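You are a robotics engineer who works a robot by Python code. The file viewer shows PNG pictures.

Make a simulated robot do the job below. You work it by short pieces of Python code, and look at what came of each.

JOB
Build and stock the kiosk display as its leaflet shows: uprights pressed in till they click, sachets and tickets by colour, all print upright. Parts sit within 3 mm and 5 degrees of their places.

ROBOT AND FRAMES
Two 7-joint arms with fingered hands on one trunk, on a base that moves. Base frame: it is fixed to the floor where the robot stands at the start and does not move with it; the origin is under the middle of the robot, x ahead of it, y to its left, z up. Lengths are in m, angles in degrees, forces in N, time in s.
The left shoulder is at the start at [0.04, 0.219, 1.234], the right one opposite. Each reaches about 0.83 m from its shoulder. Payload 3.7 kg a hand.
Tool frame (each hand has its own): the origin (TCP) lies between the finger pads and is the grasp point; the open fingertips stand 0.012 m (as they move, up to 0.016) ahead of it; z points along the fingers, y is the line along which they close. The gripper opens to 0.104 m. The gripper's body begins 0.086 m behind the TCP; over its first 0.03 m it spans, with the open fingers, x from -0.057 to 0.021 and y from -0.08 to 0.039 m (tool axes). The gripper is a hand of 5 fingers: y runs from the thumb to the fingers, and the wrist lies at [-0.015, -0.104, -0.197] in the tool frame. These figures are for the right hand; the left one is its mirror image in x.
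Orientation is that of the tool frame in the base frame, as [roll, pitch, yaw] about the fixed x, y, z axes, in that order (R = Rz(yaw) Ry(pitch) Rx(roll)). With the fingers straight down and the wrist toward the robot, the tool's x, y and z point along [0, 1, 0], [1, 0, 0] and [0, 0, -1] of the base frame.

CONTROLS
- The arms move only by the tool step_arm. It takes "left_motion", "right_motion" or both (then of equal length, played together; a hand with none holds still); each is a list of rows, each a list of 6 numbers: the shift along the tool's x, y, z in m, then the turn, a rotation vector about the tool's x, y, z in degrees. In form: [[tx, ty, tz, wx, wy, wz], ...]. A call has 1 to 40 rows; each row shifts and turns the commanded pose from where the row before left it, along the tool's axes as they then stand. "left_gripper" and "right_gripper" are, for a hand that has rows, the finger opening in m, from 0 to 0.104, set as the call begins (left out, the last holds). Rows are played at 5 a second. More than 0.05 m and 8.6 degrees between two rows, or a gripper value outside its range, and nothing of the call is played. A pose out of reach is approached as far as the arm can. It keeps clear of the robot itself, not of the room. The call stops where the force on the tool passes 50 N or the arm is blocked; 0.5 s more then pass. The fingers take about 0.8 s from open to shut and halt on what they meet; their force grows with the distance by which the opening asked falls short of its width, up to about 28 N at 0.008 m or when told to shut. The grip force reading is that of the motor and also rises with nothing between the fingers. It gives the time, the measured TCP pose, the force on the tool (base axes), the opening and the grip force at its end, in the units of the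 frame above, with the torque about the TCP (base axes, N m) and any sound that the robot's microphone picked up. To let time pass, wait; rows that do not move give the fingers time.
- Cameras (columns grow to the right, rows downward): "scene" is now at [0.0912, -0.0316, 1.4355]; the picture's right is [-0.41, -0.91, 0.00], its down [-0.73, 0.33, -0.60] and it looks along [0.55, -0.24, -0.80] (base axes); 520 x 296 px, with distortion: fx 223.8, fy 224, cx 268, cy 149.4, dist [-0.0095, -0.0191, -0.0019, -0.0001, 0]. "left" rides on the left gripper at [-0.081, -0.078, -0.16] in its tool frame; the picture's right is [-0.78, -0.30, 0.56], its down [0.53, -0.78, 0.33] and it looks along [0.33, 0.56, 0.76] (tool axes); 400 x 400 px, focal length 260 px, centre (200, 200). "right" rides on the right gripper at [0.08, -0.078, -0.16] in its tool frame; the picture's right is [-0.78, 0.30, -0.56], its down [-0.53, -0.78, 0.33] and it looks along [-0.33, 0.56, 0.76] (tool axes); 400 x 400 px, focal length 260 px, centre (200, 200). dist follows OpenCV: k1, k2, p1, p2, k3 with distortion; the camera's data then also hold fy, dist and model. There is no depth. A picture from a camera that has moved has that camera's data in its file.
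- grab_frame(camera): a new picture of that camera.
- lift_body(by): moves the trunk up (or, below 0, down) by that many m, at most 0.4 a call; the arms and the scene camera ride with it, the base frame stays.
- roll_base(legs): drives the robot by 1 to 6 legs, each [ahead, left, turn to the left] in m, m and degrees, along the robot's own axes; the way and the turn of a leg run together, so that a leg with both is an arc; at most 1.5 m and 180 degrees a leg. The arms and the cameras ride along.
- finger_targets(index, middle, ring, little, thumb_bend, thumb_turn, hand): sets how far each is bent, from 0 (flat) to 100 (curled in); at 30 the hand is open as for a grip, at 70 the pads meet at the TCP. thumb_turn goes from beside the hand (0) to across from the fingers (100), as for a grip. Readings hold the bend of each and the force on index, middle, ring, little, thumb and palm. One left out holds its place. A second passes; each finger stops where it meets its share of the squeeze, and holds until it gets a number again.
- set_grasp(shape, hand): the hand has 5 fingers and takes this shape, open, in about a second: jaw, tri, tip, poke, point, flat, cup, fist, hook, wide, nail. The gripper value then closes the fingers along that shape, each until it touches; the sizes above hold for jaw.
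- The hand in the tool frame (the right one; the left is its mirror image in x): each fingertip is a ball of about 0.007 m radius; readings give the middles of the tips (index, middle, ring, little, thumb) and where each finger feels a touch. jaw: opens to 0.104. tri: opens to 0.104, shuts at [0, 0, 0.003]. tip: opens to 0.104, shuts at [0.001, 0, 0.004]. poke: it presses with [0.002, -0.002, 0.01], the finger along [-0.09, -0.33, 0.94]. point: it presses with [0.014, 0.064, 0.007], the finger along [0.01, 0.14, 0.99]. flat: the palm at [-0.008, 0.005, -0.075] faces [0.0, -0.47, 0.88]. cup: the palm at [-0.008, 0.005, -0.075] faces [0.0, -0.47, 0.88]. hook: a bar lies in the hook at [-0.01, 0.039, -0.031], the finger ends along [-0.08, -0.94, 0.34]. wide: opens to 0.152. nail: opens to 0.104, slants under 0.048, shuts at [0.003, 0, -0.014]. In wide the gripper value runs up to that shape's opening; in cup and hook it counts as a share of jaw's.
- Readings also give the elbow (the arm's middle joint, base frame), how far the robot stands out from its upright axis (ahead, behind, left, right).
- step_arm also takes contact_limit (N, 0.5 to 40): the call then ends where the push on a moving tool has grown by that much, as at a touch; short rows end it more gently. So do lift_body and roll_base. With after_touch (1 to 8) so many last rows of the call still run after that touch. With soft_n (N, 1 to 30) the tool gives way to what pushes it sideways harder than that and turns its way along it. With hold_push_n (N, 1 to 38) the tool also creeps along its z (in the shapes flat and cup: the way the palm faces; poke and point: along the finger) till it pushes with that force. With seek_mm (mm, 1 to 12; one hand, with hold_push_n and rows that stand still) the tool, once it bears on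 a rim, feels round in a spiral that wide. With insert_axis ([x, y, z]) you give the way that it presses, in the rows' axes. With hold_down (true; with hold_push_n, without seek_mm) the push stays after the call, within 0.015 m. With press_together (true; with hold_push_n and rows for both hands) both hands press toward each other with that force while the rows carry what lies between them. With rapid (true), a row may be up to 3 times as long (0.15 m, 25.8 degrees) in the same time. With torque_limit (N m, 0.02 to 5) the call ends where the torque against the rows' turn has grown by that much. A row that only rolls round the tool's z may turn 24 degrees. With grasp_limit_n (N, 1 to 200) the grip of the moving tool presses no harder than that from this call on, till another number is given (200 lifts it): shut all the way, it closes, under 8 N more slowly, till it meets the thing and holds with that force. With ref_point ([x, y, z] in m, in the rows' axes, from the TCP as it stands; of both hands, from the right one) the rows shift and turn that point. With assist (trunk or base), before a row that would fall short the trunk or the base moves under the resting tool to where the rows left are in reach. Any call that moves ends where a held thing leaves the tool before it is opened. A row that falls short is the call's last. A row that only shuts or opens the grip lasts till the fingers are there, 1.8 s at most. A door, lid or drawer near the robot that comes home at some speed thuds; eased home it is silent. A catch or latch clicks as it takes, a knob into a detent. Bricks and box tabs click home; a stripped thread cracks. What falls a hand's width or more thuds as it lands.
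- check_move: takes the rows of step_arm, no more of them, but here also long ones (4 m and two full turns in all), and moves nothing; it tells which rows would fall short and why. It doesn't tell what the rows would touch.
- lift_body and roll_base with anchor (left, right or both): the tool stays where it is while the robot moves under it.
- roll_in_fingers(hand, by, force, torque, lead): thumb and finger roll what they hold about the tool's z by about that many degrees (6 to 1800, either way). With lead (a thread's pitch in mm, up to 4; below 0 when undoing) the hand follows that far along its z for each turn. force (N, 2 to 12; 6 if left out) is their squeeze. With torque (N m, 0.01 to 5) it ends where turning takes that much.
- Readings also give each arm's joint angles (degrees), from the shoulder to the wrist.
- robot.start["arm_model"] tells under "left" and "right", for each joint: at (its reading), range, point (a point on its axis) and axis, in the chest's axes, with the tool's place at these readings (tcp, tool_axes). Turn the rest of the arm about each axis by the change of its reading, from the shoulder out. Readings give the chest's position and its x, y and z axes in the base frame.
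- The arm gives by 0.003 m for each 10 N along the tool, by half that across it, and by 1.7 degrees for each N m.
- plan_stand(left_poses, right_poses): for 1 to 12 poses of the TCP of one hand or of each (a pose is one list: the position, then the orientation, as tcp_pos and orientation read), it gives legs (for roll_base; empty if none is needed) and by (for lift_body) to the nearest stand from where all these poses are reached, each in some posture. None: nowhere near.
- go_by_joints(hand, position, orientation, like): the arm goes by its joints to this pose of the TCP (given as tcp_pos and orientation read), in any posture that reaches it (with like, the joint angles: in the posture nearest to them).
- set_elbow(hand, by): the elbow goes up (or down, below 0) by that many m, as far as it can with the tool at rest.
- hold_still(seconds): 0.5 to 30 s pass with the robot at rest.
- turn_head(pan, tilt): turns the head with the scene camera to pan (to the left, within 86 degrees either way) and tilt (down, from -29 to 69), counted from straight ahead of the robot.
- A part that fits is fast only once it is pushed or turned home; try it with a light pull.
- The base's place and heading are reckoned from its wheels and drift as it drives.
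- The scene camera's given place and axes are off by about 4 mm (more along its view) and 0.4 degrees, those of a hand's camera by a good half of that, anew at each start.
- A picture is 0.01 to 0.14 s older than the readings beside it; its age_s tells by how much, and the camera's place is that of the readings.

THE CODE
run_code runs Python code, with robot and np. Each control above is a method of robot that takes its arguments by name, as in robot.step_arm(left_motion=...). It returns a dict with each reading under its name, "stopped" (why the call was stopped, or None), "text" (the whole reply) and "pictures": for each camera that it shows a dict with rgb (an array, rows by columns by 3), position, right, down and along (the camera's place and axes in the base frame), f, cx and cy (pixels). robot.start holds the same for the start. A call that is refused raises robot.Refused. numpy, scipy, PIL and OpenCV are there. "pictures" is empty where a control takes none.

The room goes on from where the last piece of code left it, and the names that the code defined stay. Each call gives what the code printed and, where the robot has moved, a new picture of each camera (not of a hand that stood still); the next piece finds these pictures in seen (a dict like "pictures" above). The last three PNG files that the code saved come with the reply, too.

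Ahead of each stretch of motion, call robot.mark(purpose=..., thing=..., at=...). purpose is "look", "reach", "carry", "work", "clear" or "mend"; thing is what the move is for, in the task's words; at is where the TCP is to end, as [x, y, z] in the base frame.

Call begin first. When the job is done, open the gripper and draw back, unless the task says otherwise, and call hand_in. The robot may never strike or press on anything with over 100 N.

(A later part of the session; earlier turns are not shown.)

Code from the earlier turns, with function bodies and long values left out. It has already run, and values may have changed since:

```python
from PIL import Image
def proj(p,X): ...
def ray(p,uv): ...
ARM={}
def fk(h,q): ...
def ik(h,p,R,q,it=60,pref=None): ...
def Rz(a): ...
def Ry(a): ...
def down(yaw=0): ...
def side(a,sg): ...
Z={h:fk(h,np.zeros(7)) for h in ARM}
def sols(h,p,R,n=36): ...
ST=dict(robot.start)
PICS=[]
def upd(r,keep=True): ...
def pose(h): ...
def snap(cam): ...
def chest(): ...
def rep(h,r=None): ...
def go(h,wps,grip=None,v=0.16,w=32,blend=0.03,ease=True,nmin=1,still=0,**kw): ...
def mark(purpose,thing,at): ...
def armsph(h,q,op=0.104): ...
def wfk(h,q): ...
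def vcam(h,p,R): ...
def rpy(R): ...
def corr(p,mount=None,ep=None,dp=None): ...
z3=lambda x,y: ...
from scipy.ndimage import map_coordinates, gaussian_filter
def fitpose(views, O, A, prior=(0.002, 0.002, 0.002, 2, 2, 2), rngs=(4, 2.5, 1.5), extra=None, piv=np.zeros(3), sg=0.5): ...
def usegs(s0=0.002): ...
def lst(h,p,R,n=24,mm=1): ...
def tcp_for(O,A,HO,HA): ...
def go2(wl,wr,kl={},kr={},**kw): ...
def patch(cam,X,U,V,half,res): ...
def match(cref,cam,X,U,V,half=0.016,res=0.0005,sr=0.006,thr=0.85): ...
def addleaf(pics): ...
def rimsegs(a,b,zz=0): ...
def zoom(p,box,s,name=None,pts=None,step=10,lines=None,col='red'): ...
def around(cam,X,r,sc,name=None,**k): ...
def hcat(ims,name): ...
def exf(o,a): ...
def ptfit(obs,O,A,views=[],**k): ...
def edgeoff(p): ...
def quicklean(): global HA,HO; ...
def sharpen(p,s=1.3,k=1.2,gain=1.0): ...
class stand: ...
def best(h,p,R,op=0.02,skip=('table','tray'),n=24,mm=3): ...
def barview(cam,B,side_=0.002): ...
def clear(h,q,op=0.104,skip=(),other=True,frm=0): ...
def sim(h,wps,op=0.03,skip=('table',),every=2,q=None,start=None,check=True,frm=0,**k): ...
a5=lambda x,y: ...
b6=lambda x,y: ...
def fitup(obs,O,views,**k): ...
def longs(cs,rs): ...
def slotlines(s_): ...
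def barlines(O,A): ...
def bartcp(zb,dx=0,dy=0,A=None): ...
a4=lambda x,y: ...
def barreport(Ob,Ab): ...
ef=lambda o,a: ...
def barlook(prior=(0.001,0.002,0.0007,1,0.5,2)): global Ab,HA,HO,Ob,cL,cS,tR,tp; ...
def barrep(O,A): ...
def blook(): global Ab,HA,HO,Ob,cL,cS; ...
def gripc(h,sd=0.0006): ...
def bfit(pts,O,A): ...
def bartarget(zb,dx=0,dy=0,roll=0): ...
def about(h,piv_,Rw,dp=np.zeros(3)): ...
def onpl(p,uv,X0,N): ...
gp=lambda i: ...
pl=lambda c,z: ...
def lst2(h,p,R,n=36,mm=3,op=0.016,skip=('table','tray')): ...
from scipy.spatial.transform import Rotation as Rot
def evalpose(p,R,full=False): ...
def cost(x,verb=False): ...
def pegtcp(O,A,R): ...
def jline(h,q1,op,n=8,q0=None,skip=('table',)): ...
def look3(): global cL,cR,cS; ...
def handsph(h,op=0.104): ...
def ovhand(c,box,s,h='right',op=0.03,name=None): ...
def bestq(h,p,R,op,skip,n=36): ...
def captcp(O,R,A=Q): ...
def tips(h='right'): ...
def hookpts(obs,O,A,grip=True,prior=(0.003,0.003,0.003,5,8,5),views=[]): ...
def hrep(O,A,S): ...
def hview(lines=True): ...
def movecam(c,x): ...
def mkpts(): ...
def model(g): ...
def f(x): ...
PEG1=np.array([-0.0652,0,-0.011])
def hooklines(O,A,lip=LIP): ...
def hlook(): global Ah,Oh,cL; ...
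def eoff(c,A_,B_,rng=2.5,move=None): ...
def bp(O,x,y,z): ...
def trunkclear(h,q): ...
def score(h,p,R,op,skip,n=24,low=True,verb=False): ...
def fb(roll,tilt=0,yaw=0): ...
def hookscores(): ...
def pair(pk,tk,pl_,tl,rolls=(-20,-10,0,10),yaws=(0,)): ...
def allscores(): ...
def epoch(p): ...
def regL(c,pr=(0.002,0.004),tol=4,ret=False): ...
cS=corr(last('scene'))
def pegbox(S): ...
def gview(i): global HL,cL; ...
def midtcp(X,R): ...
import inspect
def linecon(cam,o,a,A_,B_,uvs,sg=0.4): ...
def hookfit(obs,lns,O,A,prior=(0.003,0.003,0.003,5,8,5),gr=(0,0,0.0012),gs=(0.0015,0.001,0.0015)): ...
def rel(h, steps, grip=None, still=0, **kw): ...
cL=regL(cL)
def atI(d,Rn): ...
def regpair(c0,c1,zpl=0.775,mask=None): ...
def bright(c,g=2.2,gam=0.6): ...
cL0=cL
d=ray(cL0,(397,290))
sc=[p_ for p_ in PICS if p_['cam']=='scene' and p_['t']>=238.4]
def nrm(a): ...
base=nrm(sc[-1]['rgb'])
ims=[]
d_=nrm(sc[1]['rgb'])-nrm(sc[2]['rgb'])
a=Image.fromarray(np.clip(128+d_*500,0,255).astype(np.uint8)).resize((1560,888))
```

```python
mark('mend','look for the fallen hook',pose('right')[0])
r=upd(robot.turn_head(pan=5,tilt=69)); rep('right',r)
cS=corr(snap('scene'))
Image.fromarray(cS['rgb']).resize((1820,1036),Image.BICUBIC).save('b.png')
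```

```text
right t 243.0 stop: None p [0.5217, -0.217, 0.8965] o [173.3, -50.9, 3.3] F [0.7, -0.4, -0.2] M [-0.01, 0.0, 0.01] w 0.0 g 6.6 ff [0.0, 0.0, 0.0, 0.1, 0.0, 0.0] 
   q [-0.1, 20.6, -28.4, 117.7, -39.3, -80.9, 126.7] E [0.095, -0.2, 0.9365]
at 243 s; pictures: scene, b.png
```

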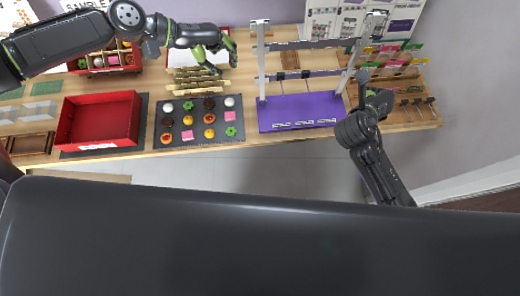

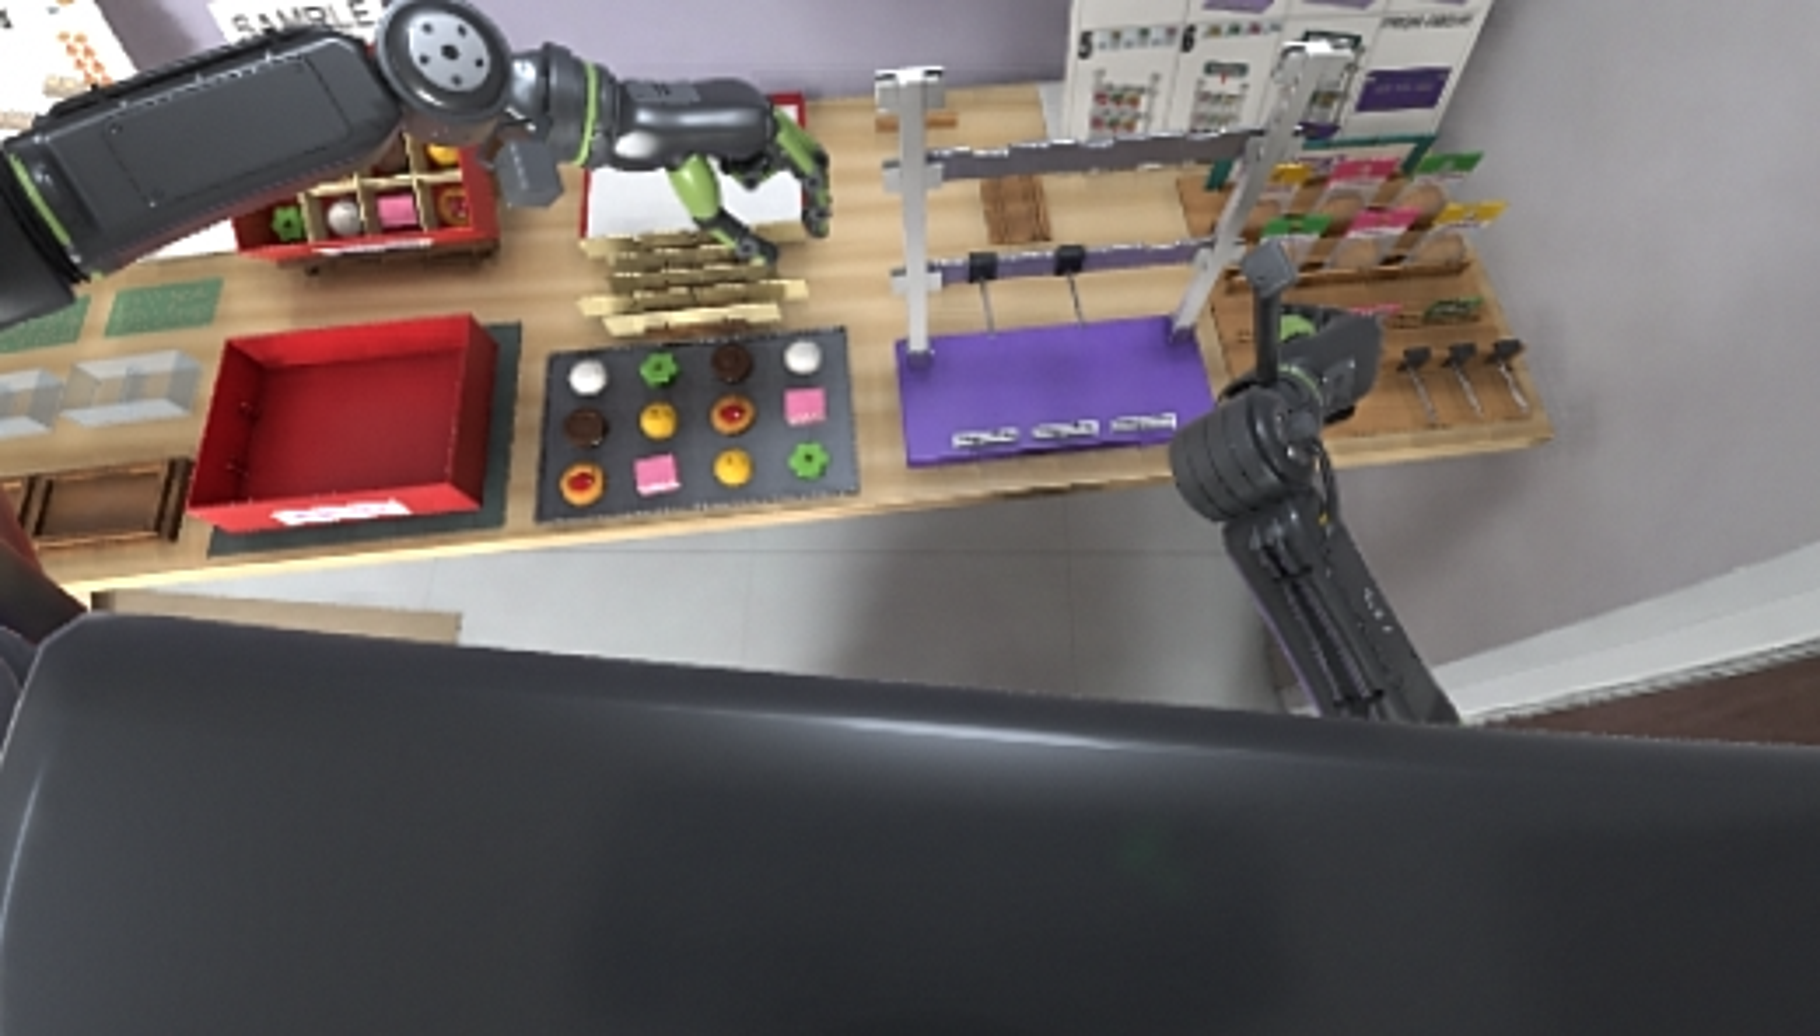

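```python
print(r['text'][-900:])
print(cS['position'],sc[1]['position'])
print(robot.start['text'][:3000])
```

```text
t_elbow: [0.4285, 0.54, 1.1808]
right_tcp_pos: [0.5217, -0.217, 0.8965]
right_orientation: [173.3, -50.9, 3.3]
right_contact_force: [0.7, -0.4, -0.2]
right_ft_torque: [-0.01, 0.0, 0.01]
right_width: 0.0
right_grip_force: 6.6
right_shape: tip
right_bend: [69.0, 100.0, 100.0, 100.0, 70.0, 100.0]
right_finger forces: [0.0, 0.0, 0.0, 0.1, 0.0, 0.0]
right_fingertips: [[0.0018, 0.0059, 0.0043], [-0.0081, -0.0023, -0.0596], [-0.0255, -0.0043, -0.0648], [-0.0374, -0.0055, -0.0698], [0.0004, -0.0048, 0.0034]]
right_joint angles: [-0.1, 20.6, -28.4, 117.7, -39.3, -80.9, 126.7]
right_elbow: [0.095, -0.2, 0.9365]
trunk travel left (down, up): [-0.474, -0.002]
robot x, y, heading: [0.1168, 0.1244, -13.1]
stands out: [0.541, 0.286, 0.547, 0.392]
chest position: [0.1152, 0.124, 1.2352]
chest axes: [[0.9741, -0.2259, -0.0017], [0.2259, 0.9741, -0.0007], [0.0018, 0.0003, 1.0]]
head pan, tilt: [4.9, 68.8]
[0.1933 0.1115 1.4183] [0.1939 0.0747 1.4376]
time_s: 0.0
left_tcp_pos: [0.5314, -0.017, 0.9901]
left_orientation: [-179.9, 0.0, 90.0]
left_contact_force: [0.4, 0.0, 0.4]
left_ft_torque: [-0.01, 0.0, 0.01]
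left_width: 0.1035
left_grip_force: 0.1
left_shape: jaw
left_bend: [30.0, 30.0, 30.0, 30.0, 30.0, 97.0]
left_finger forces: [0.0, 0.0, 0.0, 0.0, 0.1, 0.1]
left_fingertips: [[-0.0066, 0.0581, 0.0034], [0.0109, 0.059, 0.0035], [0.0282, 0.0606, 0.0], [0.0428, 0.0567, -0.0182], [-0.0001, -0.0592, 0.0016]]
left_joint angles: [77.5, 14.6, -83.0, 93.8, -138.0, 86.4, -102.3]
left_elbow: [0.3456, 0.2797, 1.1658]
right_tcp_pos: [0.3135, -0.3451, 0.961]
right_orientation: [-179.8, 0.0, 90.0]
right_contact_force: [0.5, 0.6, 0.0]
right_ft_torque: [-0.05, 0.01, -0.01]
right_width: 0.1035
right_grip_force: 0.1
right_shape: jaw
right_bend: [30.0, 30.0, 30.0, 30.0, 30.0, 97.0]
right_finger forces: [0.0, 0.0, 0.0, 0.0, 0.0, 0.1]
right_fingertips: [[0.0065, 0.0583, 0.003], [-0.0107, 0.0585, 0.0037], [-0.0283, 0.0584, 0.0002], [-0.0423, 0.0571, -0.0189], [-0.0002, -0.0586, 0.0025]]
right_joint angles: [2.3, 5.5, 38.5, 143.4, 27.3, -114.9, -18.8]
right_elbow: [0.069, -0.2645, 0.9225]
trunk travel left (down, up): [-0.471, 0.0]
robot x, y, heading: [-0.0032, 0.0009, 0.0]
stands out: [0.608, 0.288, 0.339, 0.407]
chest position: [0.0029, -0.0012, 1.2339]
chest axes: [[1.0, 0.0, -0.002], [0.0, 1.0, 0.0009], [0.002, -0.0009, 1.0]]
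head pan, tilt: [-24.0, 53.1]
at 243 s; pictures: none, as the robot has not moved
```

```python
rng=np.random.default_rng(0)
BCN=np.array([0.1167,0.1244])
G=np.array([[x,y,0.2 if np.hypot(x-BCN[0],y-BCN[1])<0.28 else 0] for x in np.arange(0.12,0.52,0.05) for y in np.arange(-0.25,0.5,0.05) if np.hypot(x-BCN[0],y-BCN[1])>0.12])
def visfrac(h,q,G=G):
    p,R=wfk(h,q); c=vcam(h,p,R); u=proj(c,G); ok=((G-c['position'])@c['along']>0.1)&(u>5).all(1)&(u<395).all(1)
    ok&=~((u[:,0]>190)&(u[:,1]>150)&(u[:,1]>150+(u[:,0]-300)*0.8)) if h=='right' else ~((u[:,0]<210)&(u[:,1]>150))
    D=G-c['position']; s_=(0.755-c['position'][2])/D[:,2]; ok&=(c['position'][0]+s_*D[:,0])<0.452
    cs,rs=armsph(h,q,0.01); cs=cs[-9:];rs=rs[-9:]; Dn=D/np.linalg.norm(D,axis=1)[:,None]
    for c_,r_ in zip(cs,rs):
        v=c_-c['position']; t_=Dn@v; ok&=~((t_>0)&(np.linalg.norm(v-t_[:,None]*Dn,axis=1)<r_))
    return ok.mean()
q0=np.array(ST['right_joint angles']); p0,R0=pose('right'); res=[]
for i in range(6000):
    q=np.clip(q0+rng.normal(size=7)*np.array([12,12,15,12,35,25,35]),ARM['right']['rng'][:,0]+5,ARM['right']['rng'][:,1]-5)
    vf=visfrac('right',q)
    if vf<0.55: continue
    cl=clear('right',q,0.01); tc=trunkclear('right',q)
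    if cl[0]<0.04 or tc<0.03: continue
    p,R=wfk('right',q); ang=np.degrees(Rot.from_matrix(R0.T@R).magnitude())
    res.append((vf-ang/400-np.linalg.norm(p-p0)*0.5,vf,ang,p.round(3),np.round(rpy(R)),q.round(),cl,round(tc,3)))
res.sort(key=lambda x:-x[0])
for x in res[:8]: print(x)
```

```text
(np.float64(0.6818580381241276), np.float64(0.9727272727272728), np.float64(61.02260551688573), array([ 0.337, -0.075,  0.748]), array([-154.,    3.,  -12.]), array([  -2.,   23.,  -38.,  117.,   11., -110.,  131.]), (0.081, 'pegM0:22'), 0.076)
(np.float64(0.6587445670580354), np.float64(0.9454545454545454), np.float64(64.00327005659544), array([ 0.328, -0.086,  0.798]), array([-145.,    1.,   -5.]), array([  -8.,   26.,  -25.,  128.,   19., -110.,  118.]), (0.122, 'table:0'), 0.095)
(np.float64(0.6576571437374339), np.float64(1.0), np.float64(76.24856918677067), array([ 0.324, -0.055,  0.733]), array([-145.,   15.,  -26.]), array([  -5.,   18.,  -27.,  111.,   23., -110.,  136.]), (0.099, 'pegM0:22'), 0.084)
(np.float64(0.6573414363070951), np.float64(0.9454545454545454), np.float64(62.18118044415288), array([ 0.326, -0.08 ,  0.78 ]), array([-149.,    1.,   -1.]), array([ -13.,   14.,  -20.,  126.,    2., -110.,  101.]), (0.111, 'pegM0:22'), 0.056)
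(np.float64(0.6465725403825475), np.float64(0.9454545454545454), np.float64(65.27803364016128), array([ 0.329, -0.147,  0.719]), array([-149.,    6.,   -8.]), array([ -5.,  33., -28., 111.,  24., -97., 119.]), (0.087, 'post:32'), 0.142)
(np.float64(0.6451967795304042), np.float64(0.9454545454545454), np.float64(65.28624239324742), array([ 0.341, -0.049,  0.777]), array([-145.,    3.,  -27.]), array([  -6.,   21.,  -32.,  123.,   16., -109.,  143.]), (0.104, 'table:12'), 0.068)
(np.float64(0.6349745919033245), np.float64(0.8909090909090909), np.float64(71.3347176218763), array([ 0.374, -0.248,  0.859]), array([-136.,    5.,  -29.]), array([  -3.,   39.,    4.,  116.,   51., -110.,  123.]), (0.048, 'post:28'), 0.23)
(np.float64(0.6313270136511451), np.float64(0.8909090909090909), np.float64(54.247926761157515), array([ 0.325, -0.167,  0.754]), array([-153.,   -5.,   -6.]), array([-20.,  17.,  -7., 123.,   3., -96.,  98.]), (0.12, 'table:0'), 0.096)
at 243 s; pictures: none, as the robot has not moved
```

```python
Rl=Rot.from_euler('xyz',[-149,-4,-8],degrees=True).as_matrix(); pl=np.array([0.36,-0.15,0.82])
W=[(pl,Rl)]
q,_=sim('right',W,op=0.02,skip=(),v=0.14); print(visfrac('right',q))
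mark('mend','look for the fallen hook',pl)
r=go('right',W,v=0.14,grip=0.03)
cR=corr(snap('right')); Image.fromarray(cR['rgb']).resize((1200,1200),Image.BICUBIC).save('b.png')
```

```text
12 rows: every row is in reach
   [ 0.522 -0.217  0.896] [  0  21 -28 118 -39 -81 127] e0.000 E [ 0.1  -0.2   0.94] (0.047, 'upR:12')
   [ 0.509 -0.212  0.89 ] [ -1  21 -27 120 -34 -83 124] e0.000 E [ 0.09 -0.2   0.94] (0.06, 'upR:12')
   [ 0.475 -0.198  0.875] [ -3  22 -24 126 -23 -90 118] e0.000 E [ 0.08 -0.2   0.94] (0.086, 'dbase:0')
   [ 0.441 -0.184  0.858] [ -5  22 -20 129 -11 -98 113] e0.000 E [ 0.07 -0.2   0.94] (0.077, 'dbase:0')
   [ 0.406 -0.169  0.842] [  -6   21  -16  130    0 -104  109] e0.000 E [ 0.06 -0.2   0.94] (0.083, 'table:0')
   [ 0.373 -0.155  0.826] [  -8   21  -12  129    9 -110  106] e0.000 E [ 0.06 -0.2   0.94] (0.093, 'table:0')
   [ 0.36 -0.15  0.82] [  -8   21  -11  128   13 -112  105] e0.000 E [ 0.06 -0.2   0.94] (0.1, 'table:0')
0.9090909090909091
right t 245.6 stop: None p [0.3612, -0.1506, 0.8239] o [-149.3, -4.1, -8.1] F [0.1, -0.1, 0.0] M [0.0, 0.0, 0.0] w 0.0293 g 0.1 ff [0.0, 0.0, 0.0, 0.0, 0.0, 0.0] 
   q [-7.8, 20.0, -10.7, 128.6, 12.1, -113.1, 104.8] E [0.0567, -0.196, 0.9385]
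   >> right joints allow a turn about the tool's z of: [0.0, -100.0]
at 246 s; pictures: scene, right, b.png
```

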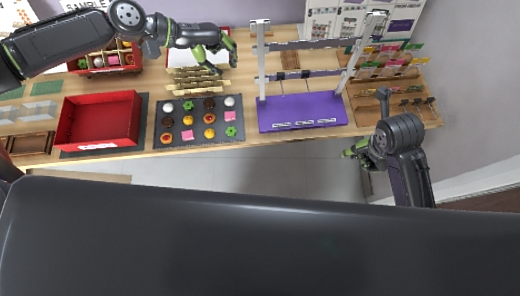

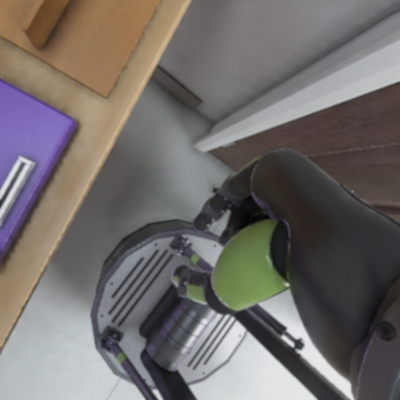

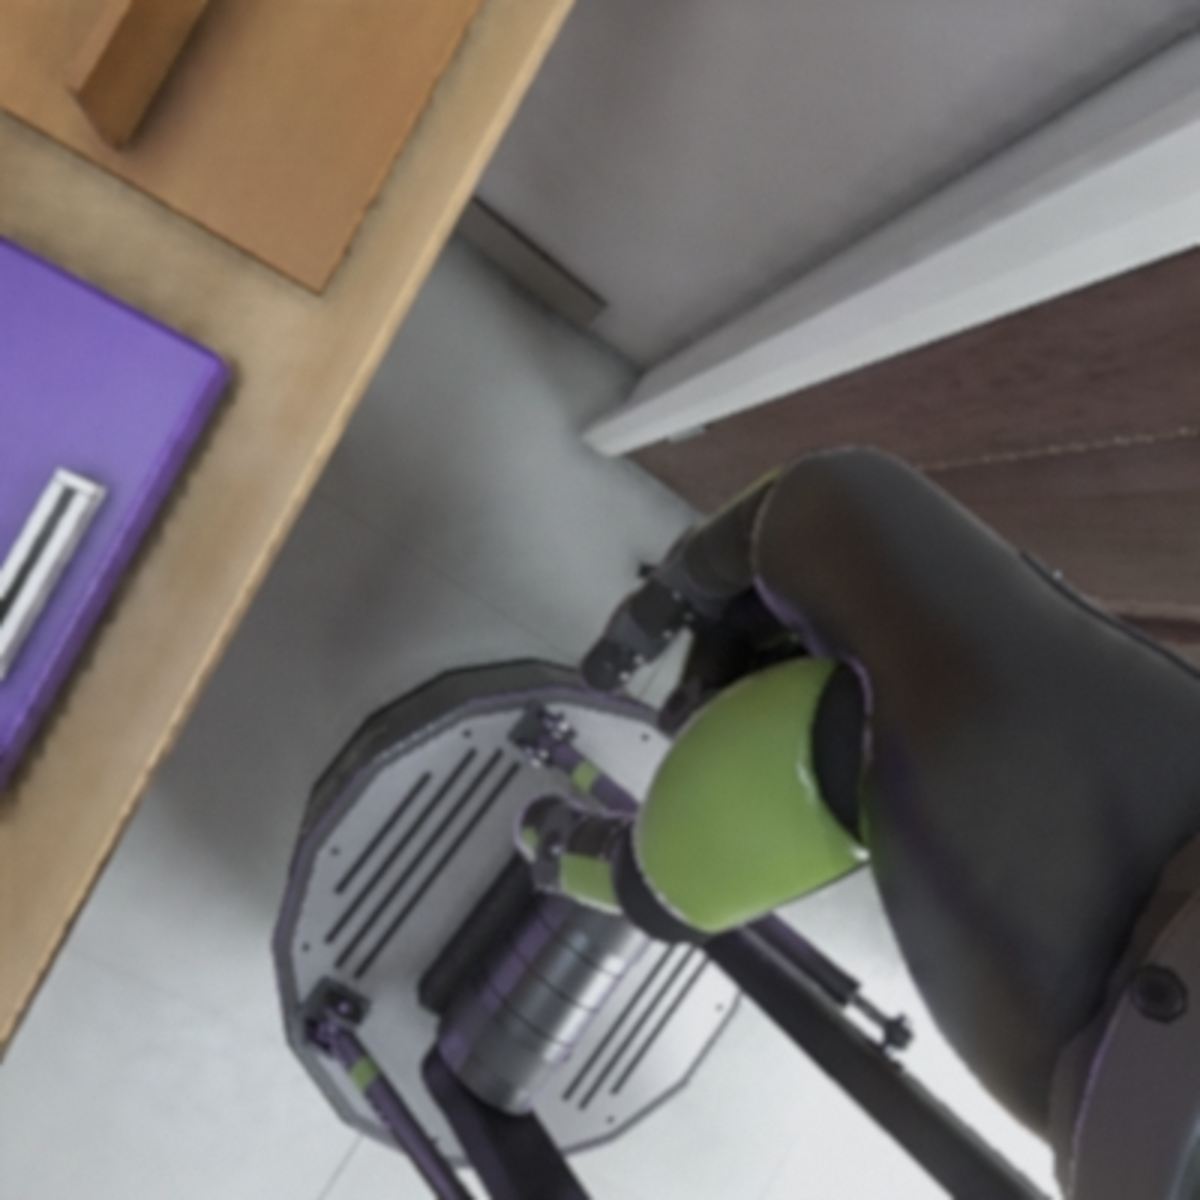

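```python
zoom(cR,(190,165,250,245),14,'a.png',step=10)
d=ray(cR,(216,190)); print(cR['position'],cR['position']-d*cR['position'][2]/d[2])
for uv in [(195,147),(205,152),(235,172),(196,110),(152,77)]:
    d=ray(cR,uv); print(uv,cR['position']-d*cR['position'][2]/d[2])
```

```text
[ 0.4259 -0.1733  1.0074] [ 0.0918 -0.2912  0.    ]
(195, 147) [ 0.246  -0.4064  0.    ]
(205, 152) [ 0.2008 -0.4078  0.    ]
(235, 172) [ 0.0492 -0.3941  0.    ]
(196, 110) [ 0.3045 -0.5371  0.    ]
(152, 77) [ 0.5032 -0.5604  0.    ]
at 246 s; pictures: a.png
```

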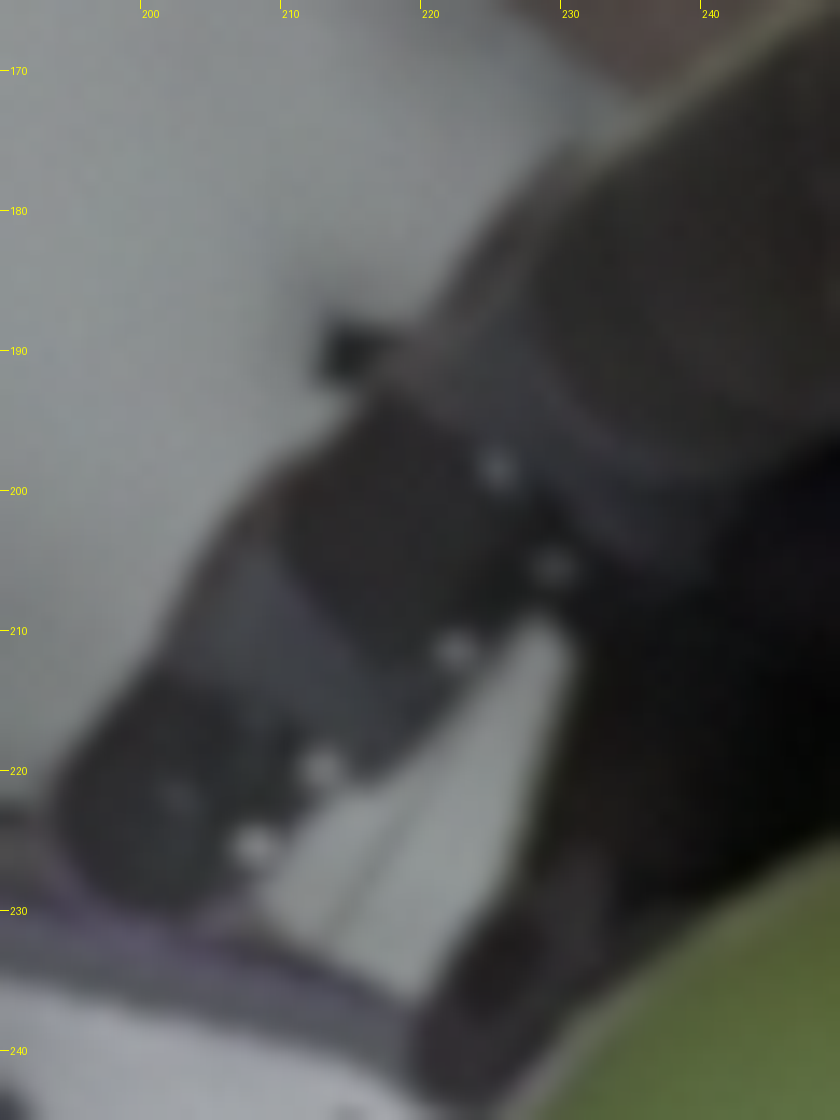

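```python
rim=np.array([(92,315),(101,277),(122,247),(157,229),(195,229),(222,240),(97,346),(121,376),(155,389),(203,380),(229,360),(247,332)],float)
for h_ in (0.15,0.2,0.25,0.3,0.35):
    X=np.array([cR['position']+ray(cR,u_)*(h_-cR['position'][2])/ray(cR,u_)[2] for u_ in rim])[:,:2]
    A_=np.c_[2*X,np.ones(len(X))]; s_=np.linalg.lstsq(A_,(X**2).sum(1),rcond=None)[0]; print(h_,s_[:2].round(3),np.sqrt(s_[2]+s_[:2]@s_[:2]).round(3))
for uv in [(330,395),(260,395),(300,310),(345,380),(20,395),(2,360)]:
    d=ray(cR,uv); print(uv,(cR['position']-d*cR['position'][2]/d[2]).round(2))
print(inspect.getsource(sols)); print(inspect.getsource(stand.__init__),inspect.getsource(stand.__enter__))
for yaw in (90,60,120,270,0,180):
    Rf=Rot.from_euler('xyz',[180,0,yaw],degrees=True).as_matrix()
    print(yaw,robot.plan_stand(right_poses=[[0.092,-0.291,0.012,180,0,yaw]])['text'].split('\n')[0][:300])
```

```text
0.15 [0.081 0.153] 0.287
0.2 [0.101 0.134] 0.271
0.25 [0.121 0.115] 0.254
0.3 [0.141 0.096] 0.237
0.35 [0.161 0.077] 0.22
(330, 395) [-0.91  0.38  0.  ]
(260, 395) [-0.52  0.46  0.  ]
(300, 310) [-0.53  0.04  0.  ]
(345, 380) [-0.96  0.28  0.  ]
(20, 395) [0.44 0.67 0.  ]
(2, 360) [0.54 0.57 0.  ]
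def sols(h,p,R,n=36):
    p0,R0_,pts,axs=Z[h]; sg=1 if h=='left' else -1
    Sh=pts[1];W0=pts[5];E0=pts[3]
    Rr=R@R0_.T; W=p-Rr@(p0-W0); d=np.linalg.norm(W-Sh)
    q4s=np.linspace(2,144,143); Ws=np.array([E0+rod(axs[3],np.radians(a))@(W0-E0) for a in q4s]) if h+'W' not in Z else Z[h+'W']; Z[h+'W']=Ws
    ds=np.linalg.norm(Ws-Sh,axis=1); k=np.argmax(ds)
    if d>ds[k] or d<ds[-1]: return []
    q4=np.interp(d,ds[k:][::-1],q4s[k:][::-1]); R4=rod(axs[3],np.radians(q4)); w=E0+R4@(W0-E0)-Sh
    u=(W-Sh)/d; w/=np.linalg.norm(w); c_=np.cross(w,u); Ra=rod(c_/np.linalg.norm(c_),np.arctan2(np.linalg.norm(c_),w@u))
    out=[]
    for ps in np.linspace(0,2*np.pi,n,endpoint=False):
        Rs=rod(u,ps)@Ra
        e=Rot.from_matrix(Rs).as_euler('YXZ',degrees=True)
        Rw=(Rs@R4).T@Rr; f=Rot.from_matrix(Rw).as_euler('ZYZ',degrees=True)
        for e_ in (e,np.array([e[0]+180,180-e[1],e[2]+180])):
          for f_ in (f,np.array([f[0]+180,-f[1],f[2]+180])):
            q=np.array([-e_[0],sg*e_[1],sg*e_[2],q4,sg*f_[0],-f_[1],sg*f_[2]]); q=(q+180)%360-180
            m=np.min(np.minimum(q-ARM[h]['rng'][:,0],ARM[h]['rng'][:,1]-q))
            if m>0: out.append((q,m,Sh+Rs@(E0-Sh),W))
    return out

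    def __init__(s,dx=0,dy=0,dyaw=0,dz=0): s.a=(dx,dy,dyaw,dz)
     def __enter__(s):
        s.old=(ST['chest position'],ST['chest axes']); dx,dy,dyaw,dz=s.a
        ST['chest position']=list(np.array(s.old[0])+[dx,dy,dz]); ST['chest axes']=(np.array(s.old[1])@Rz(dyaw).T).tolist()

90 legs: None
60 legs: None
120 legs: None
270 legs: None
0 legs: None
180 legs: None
at 246 s; pictures: scene
```

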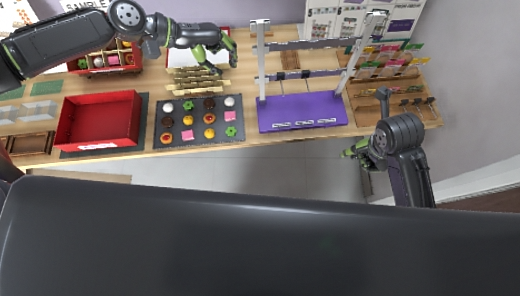

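```python
r_=robot.plan_stand(right_poses=[[0.092,-0.291,0.012,180,0,90]]); print(r_['text'][:400])
for z in (0.03,0.06,0.1,0.15,0.2,0.3):
    r_=robot.plan_stand(right_poses=[[0.092,-0.291,z,180,0,90]]); print(z,r_.get('legs'),r_.get('by'))
with stand(dz=-0.472):
    C,Rc=chest()
    for yaw in (0,45,90,135,180,225,270,315):
      for tilt in (0,15,28):
        R_=Rz(yaw-90)@Ry(tilt)@down()
        so=sols('right',Rc.T@(np.array([0.092,-0.291,0.008])-C),Rc.T@R_,36)
        W_=np.array([0.092,-0.291,0.008])+R_@np.array([-0.015,-0.104,-0.197])
        print(yaw,tilt,len(so),W_.round(3),'d',np.linalg.norm(W_-(Rc@Z['right'][2][1]+C)).round(3), so[np.argmax([s_[1] for s_ in so])][0].round() if so else None)
print(np.linalg.norm(Z['rightW']-Z['right'][2][1],axis=1).max())
```

```text
legs: None
by: None
0.03 None None
0.06 None None
0.1 [[-0.075, -0.15, 0.0]] -0.4
0.15 [[-0.075, -0.15, 0.0]] -0.4
0.2 [[0.0, -0.075, 0.0]] -0.4
0.3 [] -0.4
0 0 49 [ 0.077 -0.187  0.205] d 0.567 [-26.  12.  -3.  52. -55. -34. 134.]
0 15 30 [ 0.077 -0.242  0.225] d 0.558 [-24.  29. -27.  56. -15. -30. 127.]
0 28 49 [ 0.077 -0.292  0.231] d 0.568 [-15.  39. -47.  51.  21. -18. 113.]
45 0 53 [ 0.008 -0.228  0.205] d 0.582 [ -8.  36. -86.  43. 122.  45.  -5.]
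45 15 59 [ 0.046 -0.267  0.225] d 0.568 [-22.  35. -36.  51. -52. -13. 131.]
45 28 49 [ 0.082 -0.302  0.231] d 0.572 [ -5.  44. -72.  49.  -5.  -9. 114.]
90 0 54 [-0.012 -0.306  0.205] d 0.608 [ -17.   21.    7.   20.  140.  -43. -145.]
90 15 51 [ 0.043 -0.306  0.225] d 0.581 [  2.  43. -97.  44.  85.  25.  -3.]
90 28 54 [ 0.093 -0.306  0.231] d 0.573 [  8.  44. -98.  49. 111.   8. -28.]
135 0 0 [ 0.029 -0.375  0.205] d 0.629 None
135 15 50 [ 0.068 -0.337  0.225] d 0.591 [ -17.   22.   11.   38.   79.  -44. -131.]
135 28 55 [ 0.103 -0.301  0.231] d 0.571 [  9.  44. -99.  50.  53.   4. -14.]
180 0 0 [ 0.107 -0.395  0.205] d 0.634 None
180 15 48 [ 0.107 -0.34   0.225] d 0.591 [ -13.   22.   10.   37. -122.   54.   23.]
180 28 54 [ 0.107 -0.29   0.231] d 0.567 [   3.   44.  -86.   51.   96.   -9. -111.]
225 0 0 [ 0.176 -0.354  0.205] d 0.62 None
225 15 46 [ 0.138 -0.315  0.225] d 0.583 [  13.   41. -100.   43.  -60.   26.   10.]
225 28 53 [ 0.102 -0.28   0.231] d 0.564 [   2.   44.  -85.   53. -111.   14.   51.]
270 0 44 [ 0.196 -0.276  0.205] d 0.595 [  20.   31. -112.   35.  -84.   45.    0.]
270 15 51 [ 0.141 -0.276  0.225] d 0.569 [   7.   41.  -87.   51. -116.   34.   13.]
270 28 52 [ 0.091 -0.276  0.231] d 0.563 [  13.   43. -111.   54.   38.  -11. -125.]
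315 0 48 [ 0.155 -0.207  0.205] d 0.572 [-16.   8.   5.  49. -28. -55. 139.]
315 15 49 [ 0.116 -0.245  0.225] d 0.559 [-23.  16.   0.  55.  -3. -45. 129.]
315 28 47 [ 0.081 -0.281  0.231] d 0.565 [-24.  28. -15.  53.  26. -31. 124.]
0.6113299628644601
at 246 s; pictures: scene
```

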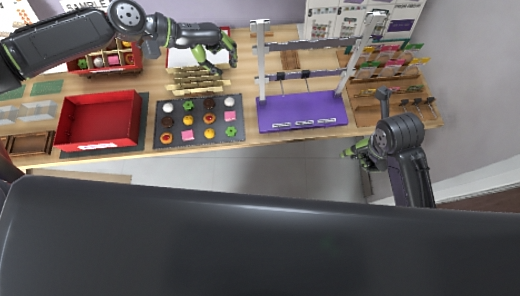

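```python
pL,RL=pose('left'); qL=np.array(ST['left_joint angles']); LPARK=(pL.copy(),RL.copy(),qL.copy())
q=qL.copy()
for dz in np.arange(0,-0.48,-0.04):
    with stand(dz=dz):
        C,Rc=chest(); q,e=ik('left',Rc.T@(pL-C),Rc.T@RL,q); E=Rc@fk('left',q)[2][3]+C
        print(round(dz,2),q.round(),round(e,4),E.round(2),clear('left',q,0.024,other=False))
with stand(dz=-0.47):
    C,Rc=chest(); so=sols('left',Rc.T@(pL-C),Rc.T@RL,24); so.sort(key=lambda x:x[0][2])
    for q,m,E,W in so:
        if m>2 and q[5]<0: print(q.round(),int(m),(Rc@E+C).round(2),clear('left',q,0.024,other=False,frm=24))
```

```text
0.0 [ 72.  58. -90.  99. 123. -33. -38.] 0.0 [0.43 0.54 1.18] (0.037, 'upL:1')
-0.04 [ 77.  60. -90. 101. 122. -36. -33.] 0.0 [0.43 0.55 1.16] (0.037, 'upL:1')
-0.08 [ 82.  61. -89. 103. 122. -39. -28.] 0.0 [0.43 0.55 1.13] (0.037, 'upL:1')
-0.12 [ 87.  61. -88. 104. 122. -43. -24.] 0.0 [0.43 0.55 1.11] (0.037, 'upL:1')
-0.16 [ 92.  61. -87. 104. 123. -47. -20.] 0.0 [0.43 0.55 1.08] (0.037, 'upL:1')
-0.2 [ 96.  60. -85. 102. 124. -51. -17.] 0.0 [0.43 0.55 1.06] (0.037, 'upL:1')
-0.24 [101.  59. -83. 100. 126. -56. -14.] 0.0 [0.43 0.54 1.03] (0.037, 'upL:1')
-0.28 [105.  57. -82.  97. 127. -60. -12.] 0.0 [0.44 0.54 1.01] (0.037, 'upL:1')
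-0.32 [109.  54. -81.  93. 128. -65. -10.] 0.0 [0.44 0.53 0.98] (0.037, 'upL:1')
-0.36 [113.  52. -79.  88. 130. -69.  -9.] 0.0 [0.44 0.52 0.96] (0.037, 'upL:1')
-0.4 [117.  48. -78.  81. 131. -74.  -8.] 0.0 [0.45 0.5  0.94] (0.037, 'upL:1')
-0.44 [121.  44. -77.  74. 132. -79.  -7.] 0.0 [0.45 0.48 0.92] (0.027, 'left clutter:32')
[ 138.   40. -104.   67.  151.  -76.  -17.] 13 [0.41 0.48 0.95] (0.059, 'left clutter:31')
[127.  41. -84.  67. 137. -81. -10.] 27 [0.44 0.47 0.92] (0.027, 'left clutter:32')
[117.  39. -65.  67. 124. -87.  -4.] 27 [0.46 0.46 0.89] (-0.003, 'left clutter:32')
[109.  34. -47.  67. 112. -95.  -0.] 20 [0.48 0.44 0.87] (-0.028, 'left clutter:32')
[ 103.   28.  -31.   67.  100. -103.    2.] 11 [0.5  0.41 0.85] (-0.048, 'left clutter:32')
[ 100.   21.  -17.   67.   88. -112.    3.] 3 [0.51 0.37 0.83] (-0.061, 'left clutter:32')
[-42. 140.  76.  67. 151. -76. -17.] 7 [0.41 0.48 0.95] (0.059, 'left clutter:31')
[-53. 139.  96.  67. 137. -81. -10.] 7 [0.44 0.47 0.92] (0.027, 'left clutter:32')
[-63. 141. 115.  67. 124. -87.  -4.] 3 [0.46 0.46 0.89] (-0.003, 'left clutter:32')
[ 149.  -17.  126.   67.  -87. -112.  -70.] 2 [0.35 0.22 1.02] (0.132, 'left clutter:31')
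[ 155.  -12.  140.   67.  -99. -103.  -70.] 6 [0.33 0.25 1.04] (0.144, 'left clutter:30')
at 246 s; pictures: none, as the robot has not moved
```

```python
Rf=Rz(-90)@Ry(15)@down(); print(rpy(Rf))
W=[(np.array([0.24,-0.25,0.68]),Rz(-90)@Ry(20)@down()),(np.array([0.115,-0.28,0.60]),Rf)]
q,_=sim('right',W,op=0.03,skip=(),v=0.16)
print(trunkclear('right',q))
c_=vcam('right',np.array([0.115,-0.28,0.36]),Rf); print(proj(c_,np.array([0.092,-0.291,0.005])))
```

```text
[-165.00000000000003, 0.0, 1.2722218725854067e-14]
14 rows: every row is in reach
   [ 0.361 -0.151  0.824] [  -8   20  -11  128   12 -113  105] e0.000 E [ 0.06 -0.2   0.94] (0.1, 'table:0')
   [ 0.347 -0.162  0.807] [ -11   22  -10  128   12 -109  103] e0.000 E [ 0.04 -0.2   0.94] (0.106, 'table:0')
   [ 0.312 -0.191  0.765] [-19  26  -8 124  11 -99 101] e0.000 E [-0.   -0.21  0.96] (0.131, 'post:32')
   [ 0.276 -0.221  0.722] [-26  29  -7 119   9 -88  99] e0.000 E [-0.03 -0.22  0.98] (0.108, 'post:15')
   [ 0.237 -0.248  0.68 ] [-31  31  -6 112   6 -77  98] e0.000 E [-0.06 -0.23  0.99] (0.084, 'post:15')
   [ 0.187 -0.263  0.646] [-38  31  -5 106   2 -66 100] e0.000 E [-0.08 -0.22  1.01] (0.073, 'post:17')
   [ 0.136 -0.275  0.613] [-43  30  -4  99  -3 -55 103] e0.000 E [-0.1  -0.21  1.02] (0.063, 'post:2')
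   [ 0.115 -0.28   0.6  ] [-44  29  -4  96  -6 -51 104] e0.000 E [-0.11 -0.2   1.02] (0.058, 'post:2')
0.16054581237974885
[127.0229 241.5617]
at 246 s; pictures: scene
```

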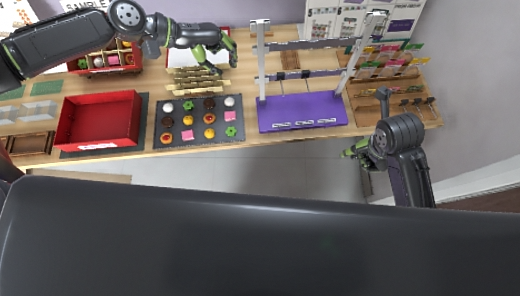

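```python
mark('mend','fallen hook',[0.115,-0.28,0.60])
r=go('right',W,v=0.16)
cR=corr(snap('right')); u=proj(cR,np.array([0.092,-0.291,0.005])).round().astype(int); print(u)
zoom(cR,(u[0]-30,u[1]-30,u[0]+30,u[1]+30),16,'a.png',step=5)
```

```text
right t 249.5 stop: None p [0.1175, -0.2757, 0.5998] o [-164.5, 0.1, 0.3] F [-0.2, 0.8, -0.8] M [-0.03, 0.01, -0.02] w 0.0293 g 0.1 ff [0.0, 0.0, 0.1, 0.0, 0.0, 0.0] 
   q [-43.9, 29.3, -5.1, 95.9, -5.4, -51.2, 104.5] E [-0.1067, -0.2087, 1.0199]
   >> right joints allow a turn about the tool's z of: [190.0, -340.0]
[112 236]
at 249 s; pictures: scene, right, a.png
```

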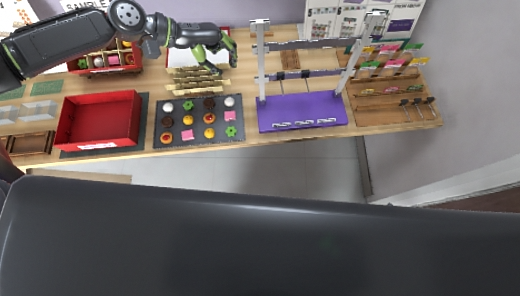

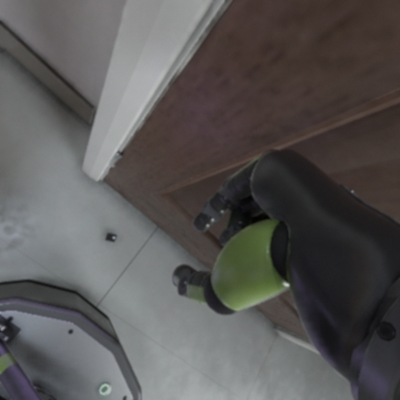

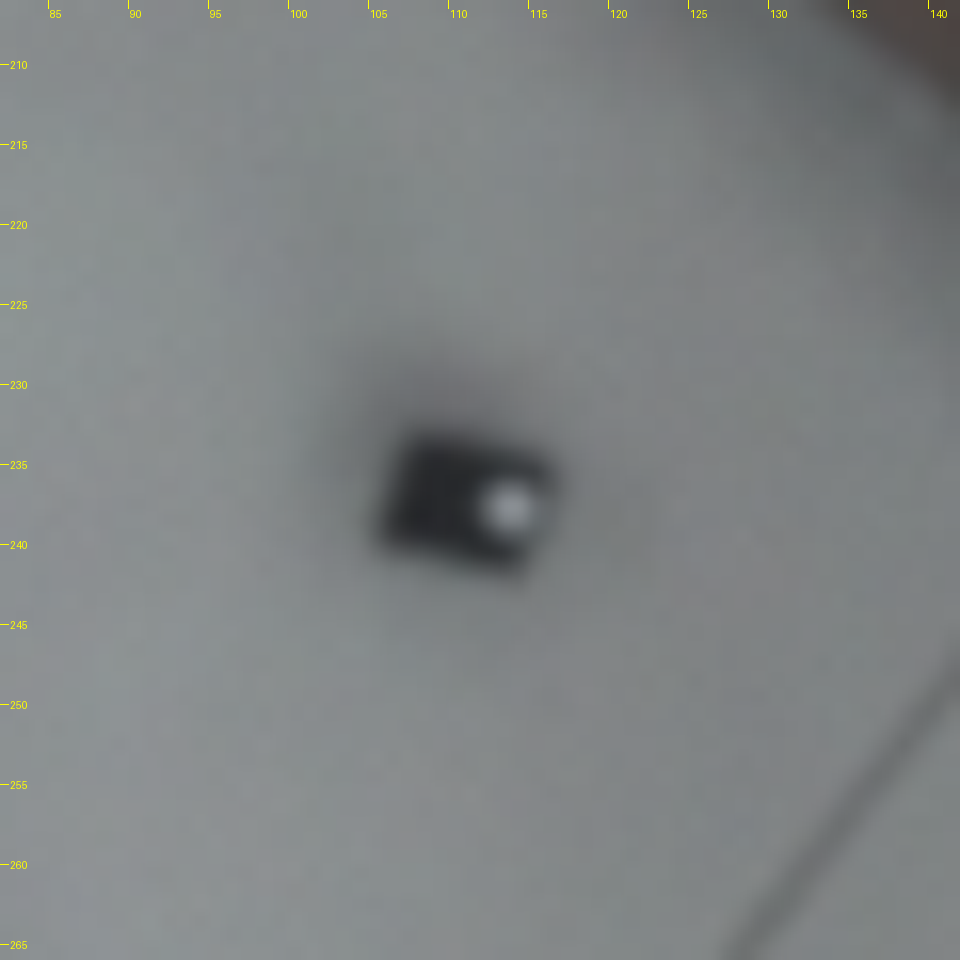

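```python
def onz(c,uv,z): d=ray(c,uv); return c['position']+d*(z-c['position'][2])/d[2]
cs=[(107.3,232.7),(105.0,240.0),(114.6,242.4),(117.0,235.0)]
X=np.array([onz(cR,u_,0.01) for u_ in cs]); print(X.round(4))
zc=(X[0]+X[1]-X[2]-X[3]); zc/=np.linalg.norm(zc); print('cap dir',zc,np.degrees(np.arctan2(zc[1],zc[0])))
xh=np.array([0,0,-1.]); AF=np.array([xh,np.cross(zc,xh),zc]).T; OF=(X[0]+X[1])/2-[0,0,0.005]
print(OF, proj(cR,OF+AF@PEG1))
AF2=np.array([xh,np.cross(-zc,xh),-zc]).T; print(proj(cR,(X[2]+X[3])/2-[0,0,0.005]+AF2@PEG1))
def basecl(h,q,op=0.03):
    c_,r_=armsph(h,q,op); rr=np.hypot(c_[:,0]-BCN[0],c_[:,1]-BCN[1]); dr=rr-0.286; dz=c_[:,2]-0.235
    d=np.where((dr>0)&(dz>0),np.hypot(dr,dz),np.maximum(dr,dz))-r_; return round(float(d.min()),3),int(d.argmin())
with stand(dz=-0.472):
    C,Rc=chest()
    for sg,As in ((1,(60,65,70,75,80,90)),(-1,(45,50))):
      for a_ in As:
        for rl in (-10,0,10):
            R_=AF@Rz(rl)@side(a_,sg); p_=midtcp(OF+AF@np.array([-0.003,0,-0.003]),R_)
            so=sols('right',Rc.T@(p_-C),Rc.T@R_,36)
            o=[(min(m/400,clear('right',q,0.03,other=False)[0],basecl('right',q)[0]),q.round(),clear('right',q,0.03,other=False),basecl('right',q)) for q,m,E,W in so if q[5]<0 and abs(q[2])<100]
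            o.sort(key=lambda x:-x[0]); print(sg,a_,rl,len(so),o[0] if o else None)
```

```text
[[ 0.1079 -0.2939  0.01  ]
 [ 0.1026 -0.274   0.01  ]
 [ 0.0768 -0.2805  0.01  ]
 [ 0.0819 -0.3012  0.01  ]]
cap dir [0.966  0.2584 0.    ] 14.97727690997084
[ 0.1053 -0.2839  0.005 ] [113.7213 237.6334]
[115.5957 238.0913]
1 60 -10 0 None
1 60 0 0 None
1 60 10 0 None
1 65 -10 0 None
1 65 0 0 None
1 65 10 0 None
1 70 -10 0 None
1 70 0 0 None
1 70 10 0 None
1 75 -10 50 (0.009, array([   3.,   18.,   13.,   22.,   29.,  -63., -152.]), (0.009, 'post:21'), (0.058, 17))
1 75 0 0 None
1 75 10 0 None
1 80 -10 45 (0.005, array([  -2.,   20.,    6.,   29.,   42.,  -63., -155.]), (0.005, 'post:21'), (0.059, 17))
1 80 0 0 None
1 80 10 0 None
1 90 -10 48 (-0.003, array([  -8.,   22.,    8.,   33.,   52.,  -61., -166.]), (-0.003, 'post:21'), (0.061, 17))
1 90 0 0 None
1 90 10 0 None
-1 45 -10 0 None
-1 45 0 0 None
-1 45 10 51 (-0.025, array([ 12.,  17., -90.,  25.,  27., -61., 102.]), (0.07, 'post:17'), (-0.025, 21))
-1 50 -10 0 None
-1 50 0 52 (-0.054, array([  9.,  16., -90.,  27.,  17., -65., 118.]), (0.073, 'post:1'), (-0.054, 21))
-1 50 10 52 (-0.024, array([ 11.,  23., -90.,  36.,  24., -61., 109.]), (0.068, 'post:17'), (-0.024, 21))
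at 249 s; pictures: none, as the robot has not moved
```

```python
mark('mend','fallen hook',[0.117,-0.276,0.35])
r=upd(robot.lift_body(by=-0.26,anchor='left',contact_limit=15)); rep('right',r); rep('left'); print(ST['stands out'],ST['chest position'],ST['chest axes'],ST['trunk travel left (down, up)'])
print(clear('left',np.array(ST['left_joint angles']),0.024,other=False,frm=24))
```

```text
right t 266.3 stop: None p [0.1169, -0.2763, 0.3393] o [-164.5, 0.1, 0.3] F [0.1, 0.0, 0.2] M [0.02, -0.02, 0.0] w 0.0293 g 0.1 ff [0.1, 0.1, 0.1, 0.0, 0.1, 0.0] 
   q [-43.7, 29.0, -5.1, 95.4, -5.6, -51.0, 104.4] E [-0.1064, -0.2065, 0.7647]
left t 266.3 stop: None p [0.6011, 0.1559, 0.957] o [163.2, 15.1, 17.4] F [0.6, 0.2, 0.0] M [-0.01, 0.0, 0.01] w 0.0241 g 0.2 ff [0.1, 0.0, 0.0, 0.0, 0.0, 0.1] 
   q [102.2, 58.4, -82.4, 98.9, 126.4, -58.0, -13.4] E [0.4317, 0.5409, 1.0186]
[0.539, 0.432, 0.548, 0.455] [0.1107, 0.1239, 0.9783] [[0.9741, -0.2259, 0.0008], [0.2259, 0.9741, -0.0001], [-0.0008, 0.0003, 1.0]] [-0.214, 0.258]
(0.127, 'left clutter:32')
at 266 s; pictures: scene, right
```

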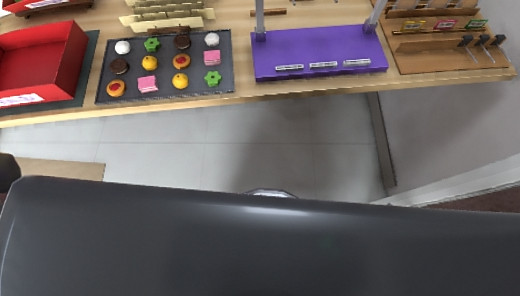

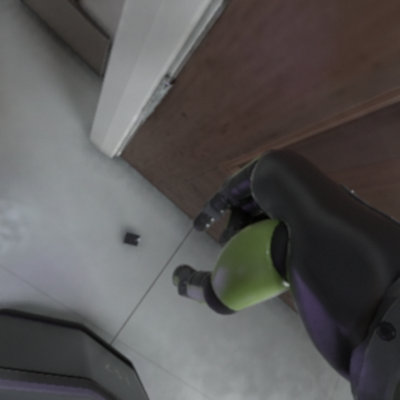

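```python
cF1=corr(snap('right'))
r=upd(robot.set_elbow(hand='left',by=0.04)); rep('left',r)
mark('mend','fallen hook',[0.117,-0.276,0.13])
r=upd(robot.lift_body(by=-0.21,anchor='left',contact_limit=15)); rep('right',r); rep('left'); print(ST['stands out'],ST['chest position'],ST['chest axes'],ST['trunk travel left (down, up)'])
print(clear('left',np.array(ST['left_joint angles']),0.024,other=False,frm=24))
cR=corr(snap('right')); u=proj(cR,OF+AF@np.array([0,0,-0.012])).round().astype(int)
zoom(cR,(u[0]-35,u[1]-30,u[0]+35,u[1]+30),14,'a.png',step=5,lines=hooklines(OF,AF))
```

```text
left t 267.4 stop: None p [0.6012, 0.1559, 0.9571] o [163.2, 15.1, 17.4] F [-0.2, 0.6, -0.2] M [0.01, 0.02, 0.0] w 0.0241 g 0.2 ff [0.1, 0.0, 0.1, 0.0, 0.1, 0.0] 
   q [117.8, 57.9, -102.9, 98.7, 137.5, -51.7, -20.4] E [0.4201, 0.5445, 1.0596]
right t 281.0 stop: None p [0.1172, -0.2768, 0.1283] o [-164.5, 0.0, 0.2] F [0.5, -0.6, 0.1] M [0.0, 0.0, -0.01] w 0.0293 g 0.1 ff [0.0, 0.0, 0.0, 0.1, 0.0, 0.0] 
   q [-43.5, 28.9, -5.0, 95.1, -5.5, -50.8, 104.1] E [-0.1069, -0.2103, 0.5541]
left t 281.0 stop: None p [0.6009, 0.1557, 0.9572] o [163.2, 15.1, 17.4] F [-0.3, -0.4, -0.8] M [0.0, 0.0, 0.01] w 0.0241 g 0.0 ff [0.1, 0.0, 0.1, 0.0, 0.1, 0.0] 
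   q [133.9, 41.4, -96.6, 67.4, 145.8, -77.1, -14.4] E [0.4183, 0.4751, 0.9424]
[0.539, 0.479, 0.48, 0.456] [0.1118, 0.1233, 0.7691] [[0.9741, -0.2259, 0.0013], [0.2259, 0.9741, 0.0001], [-0.0013, 0.0001, 1.0]] [-0.004, 0.468]
(0.054, 'left clutter:32')
at 281 s; pictures: scene, right, a.png
```

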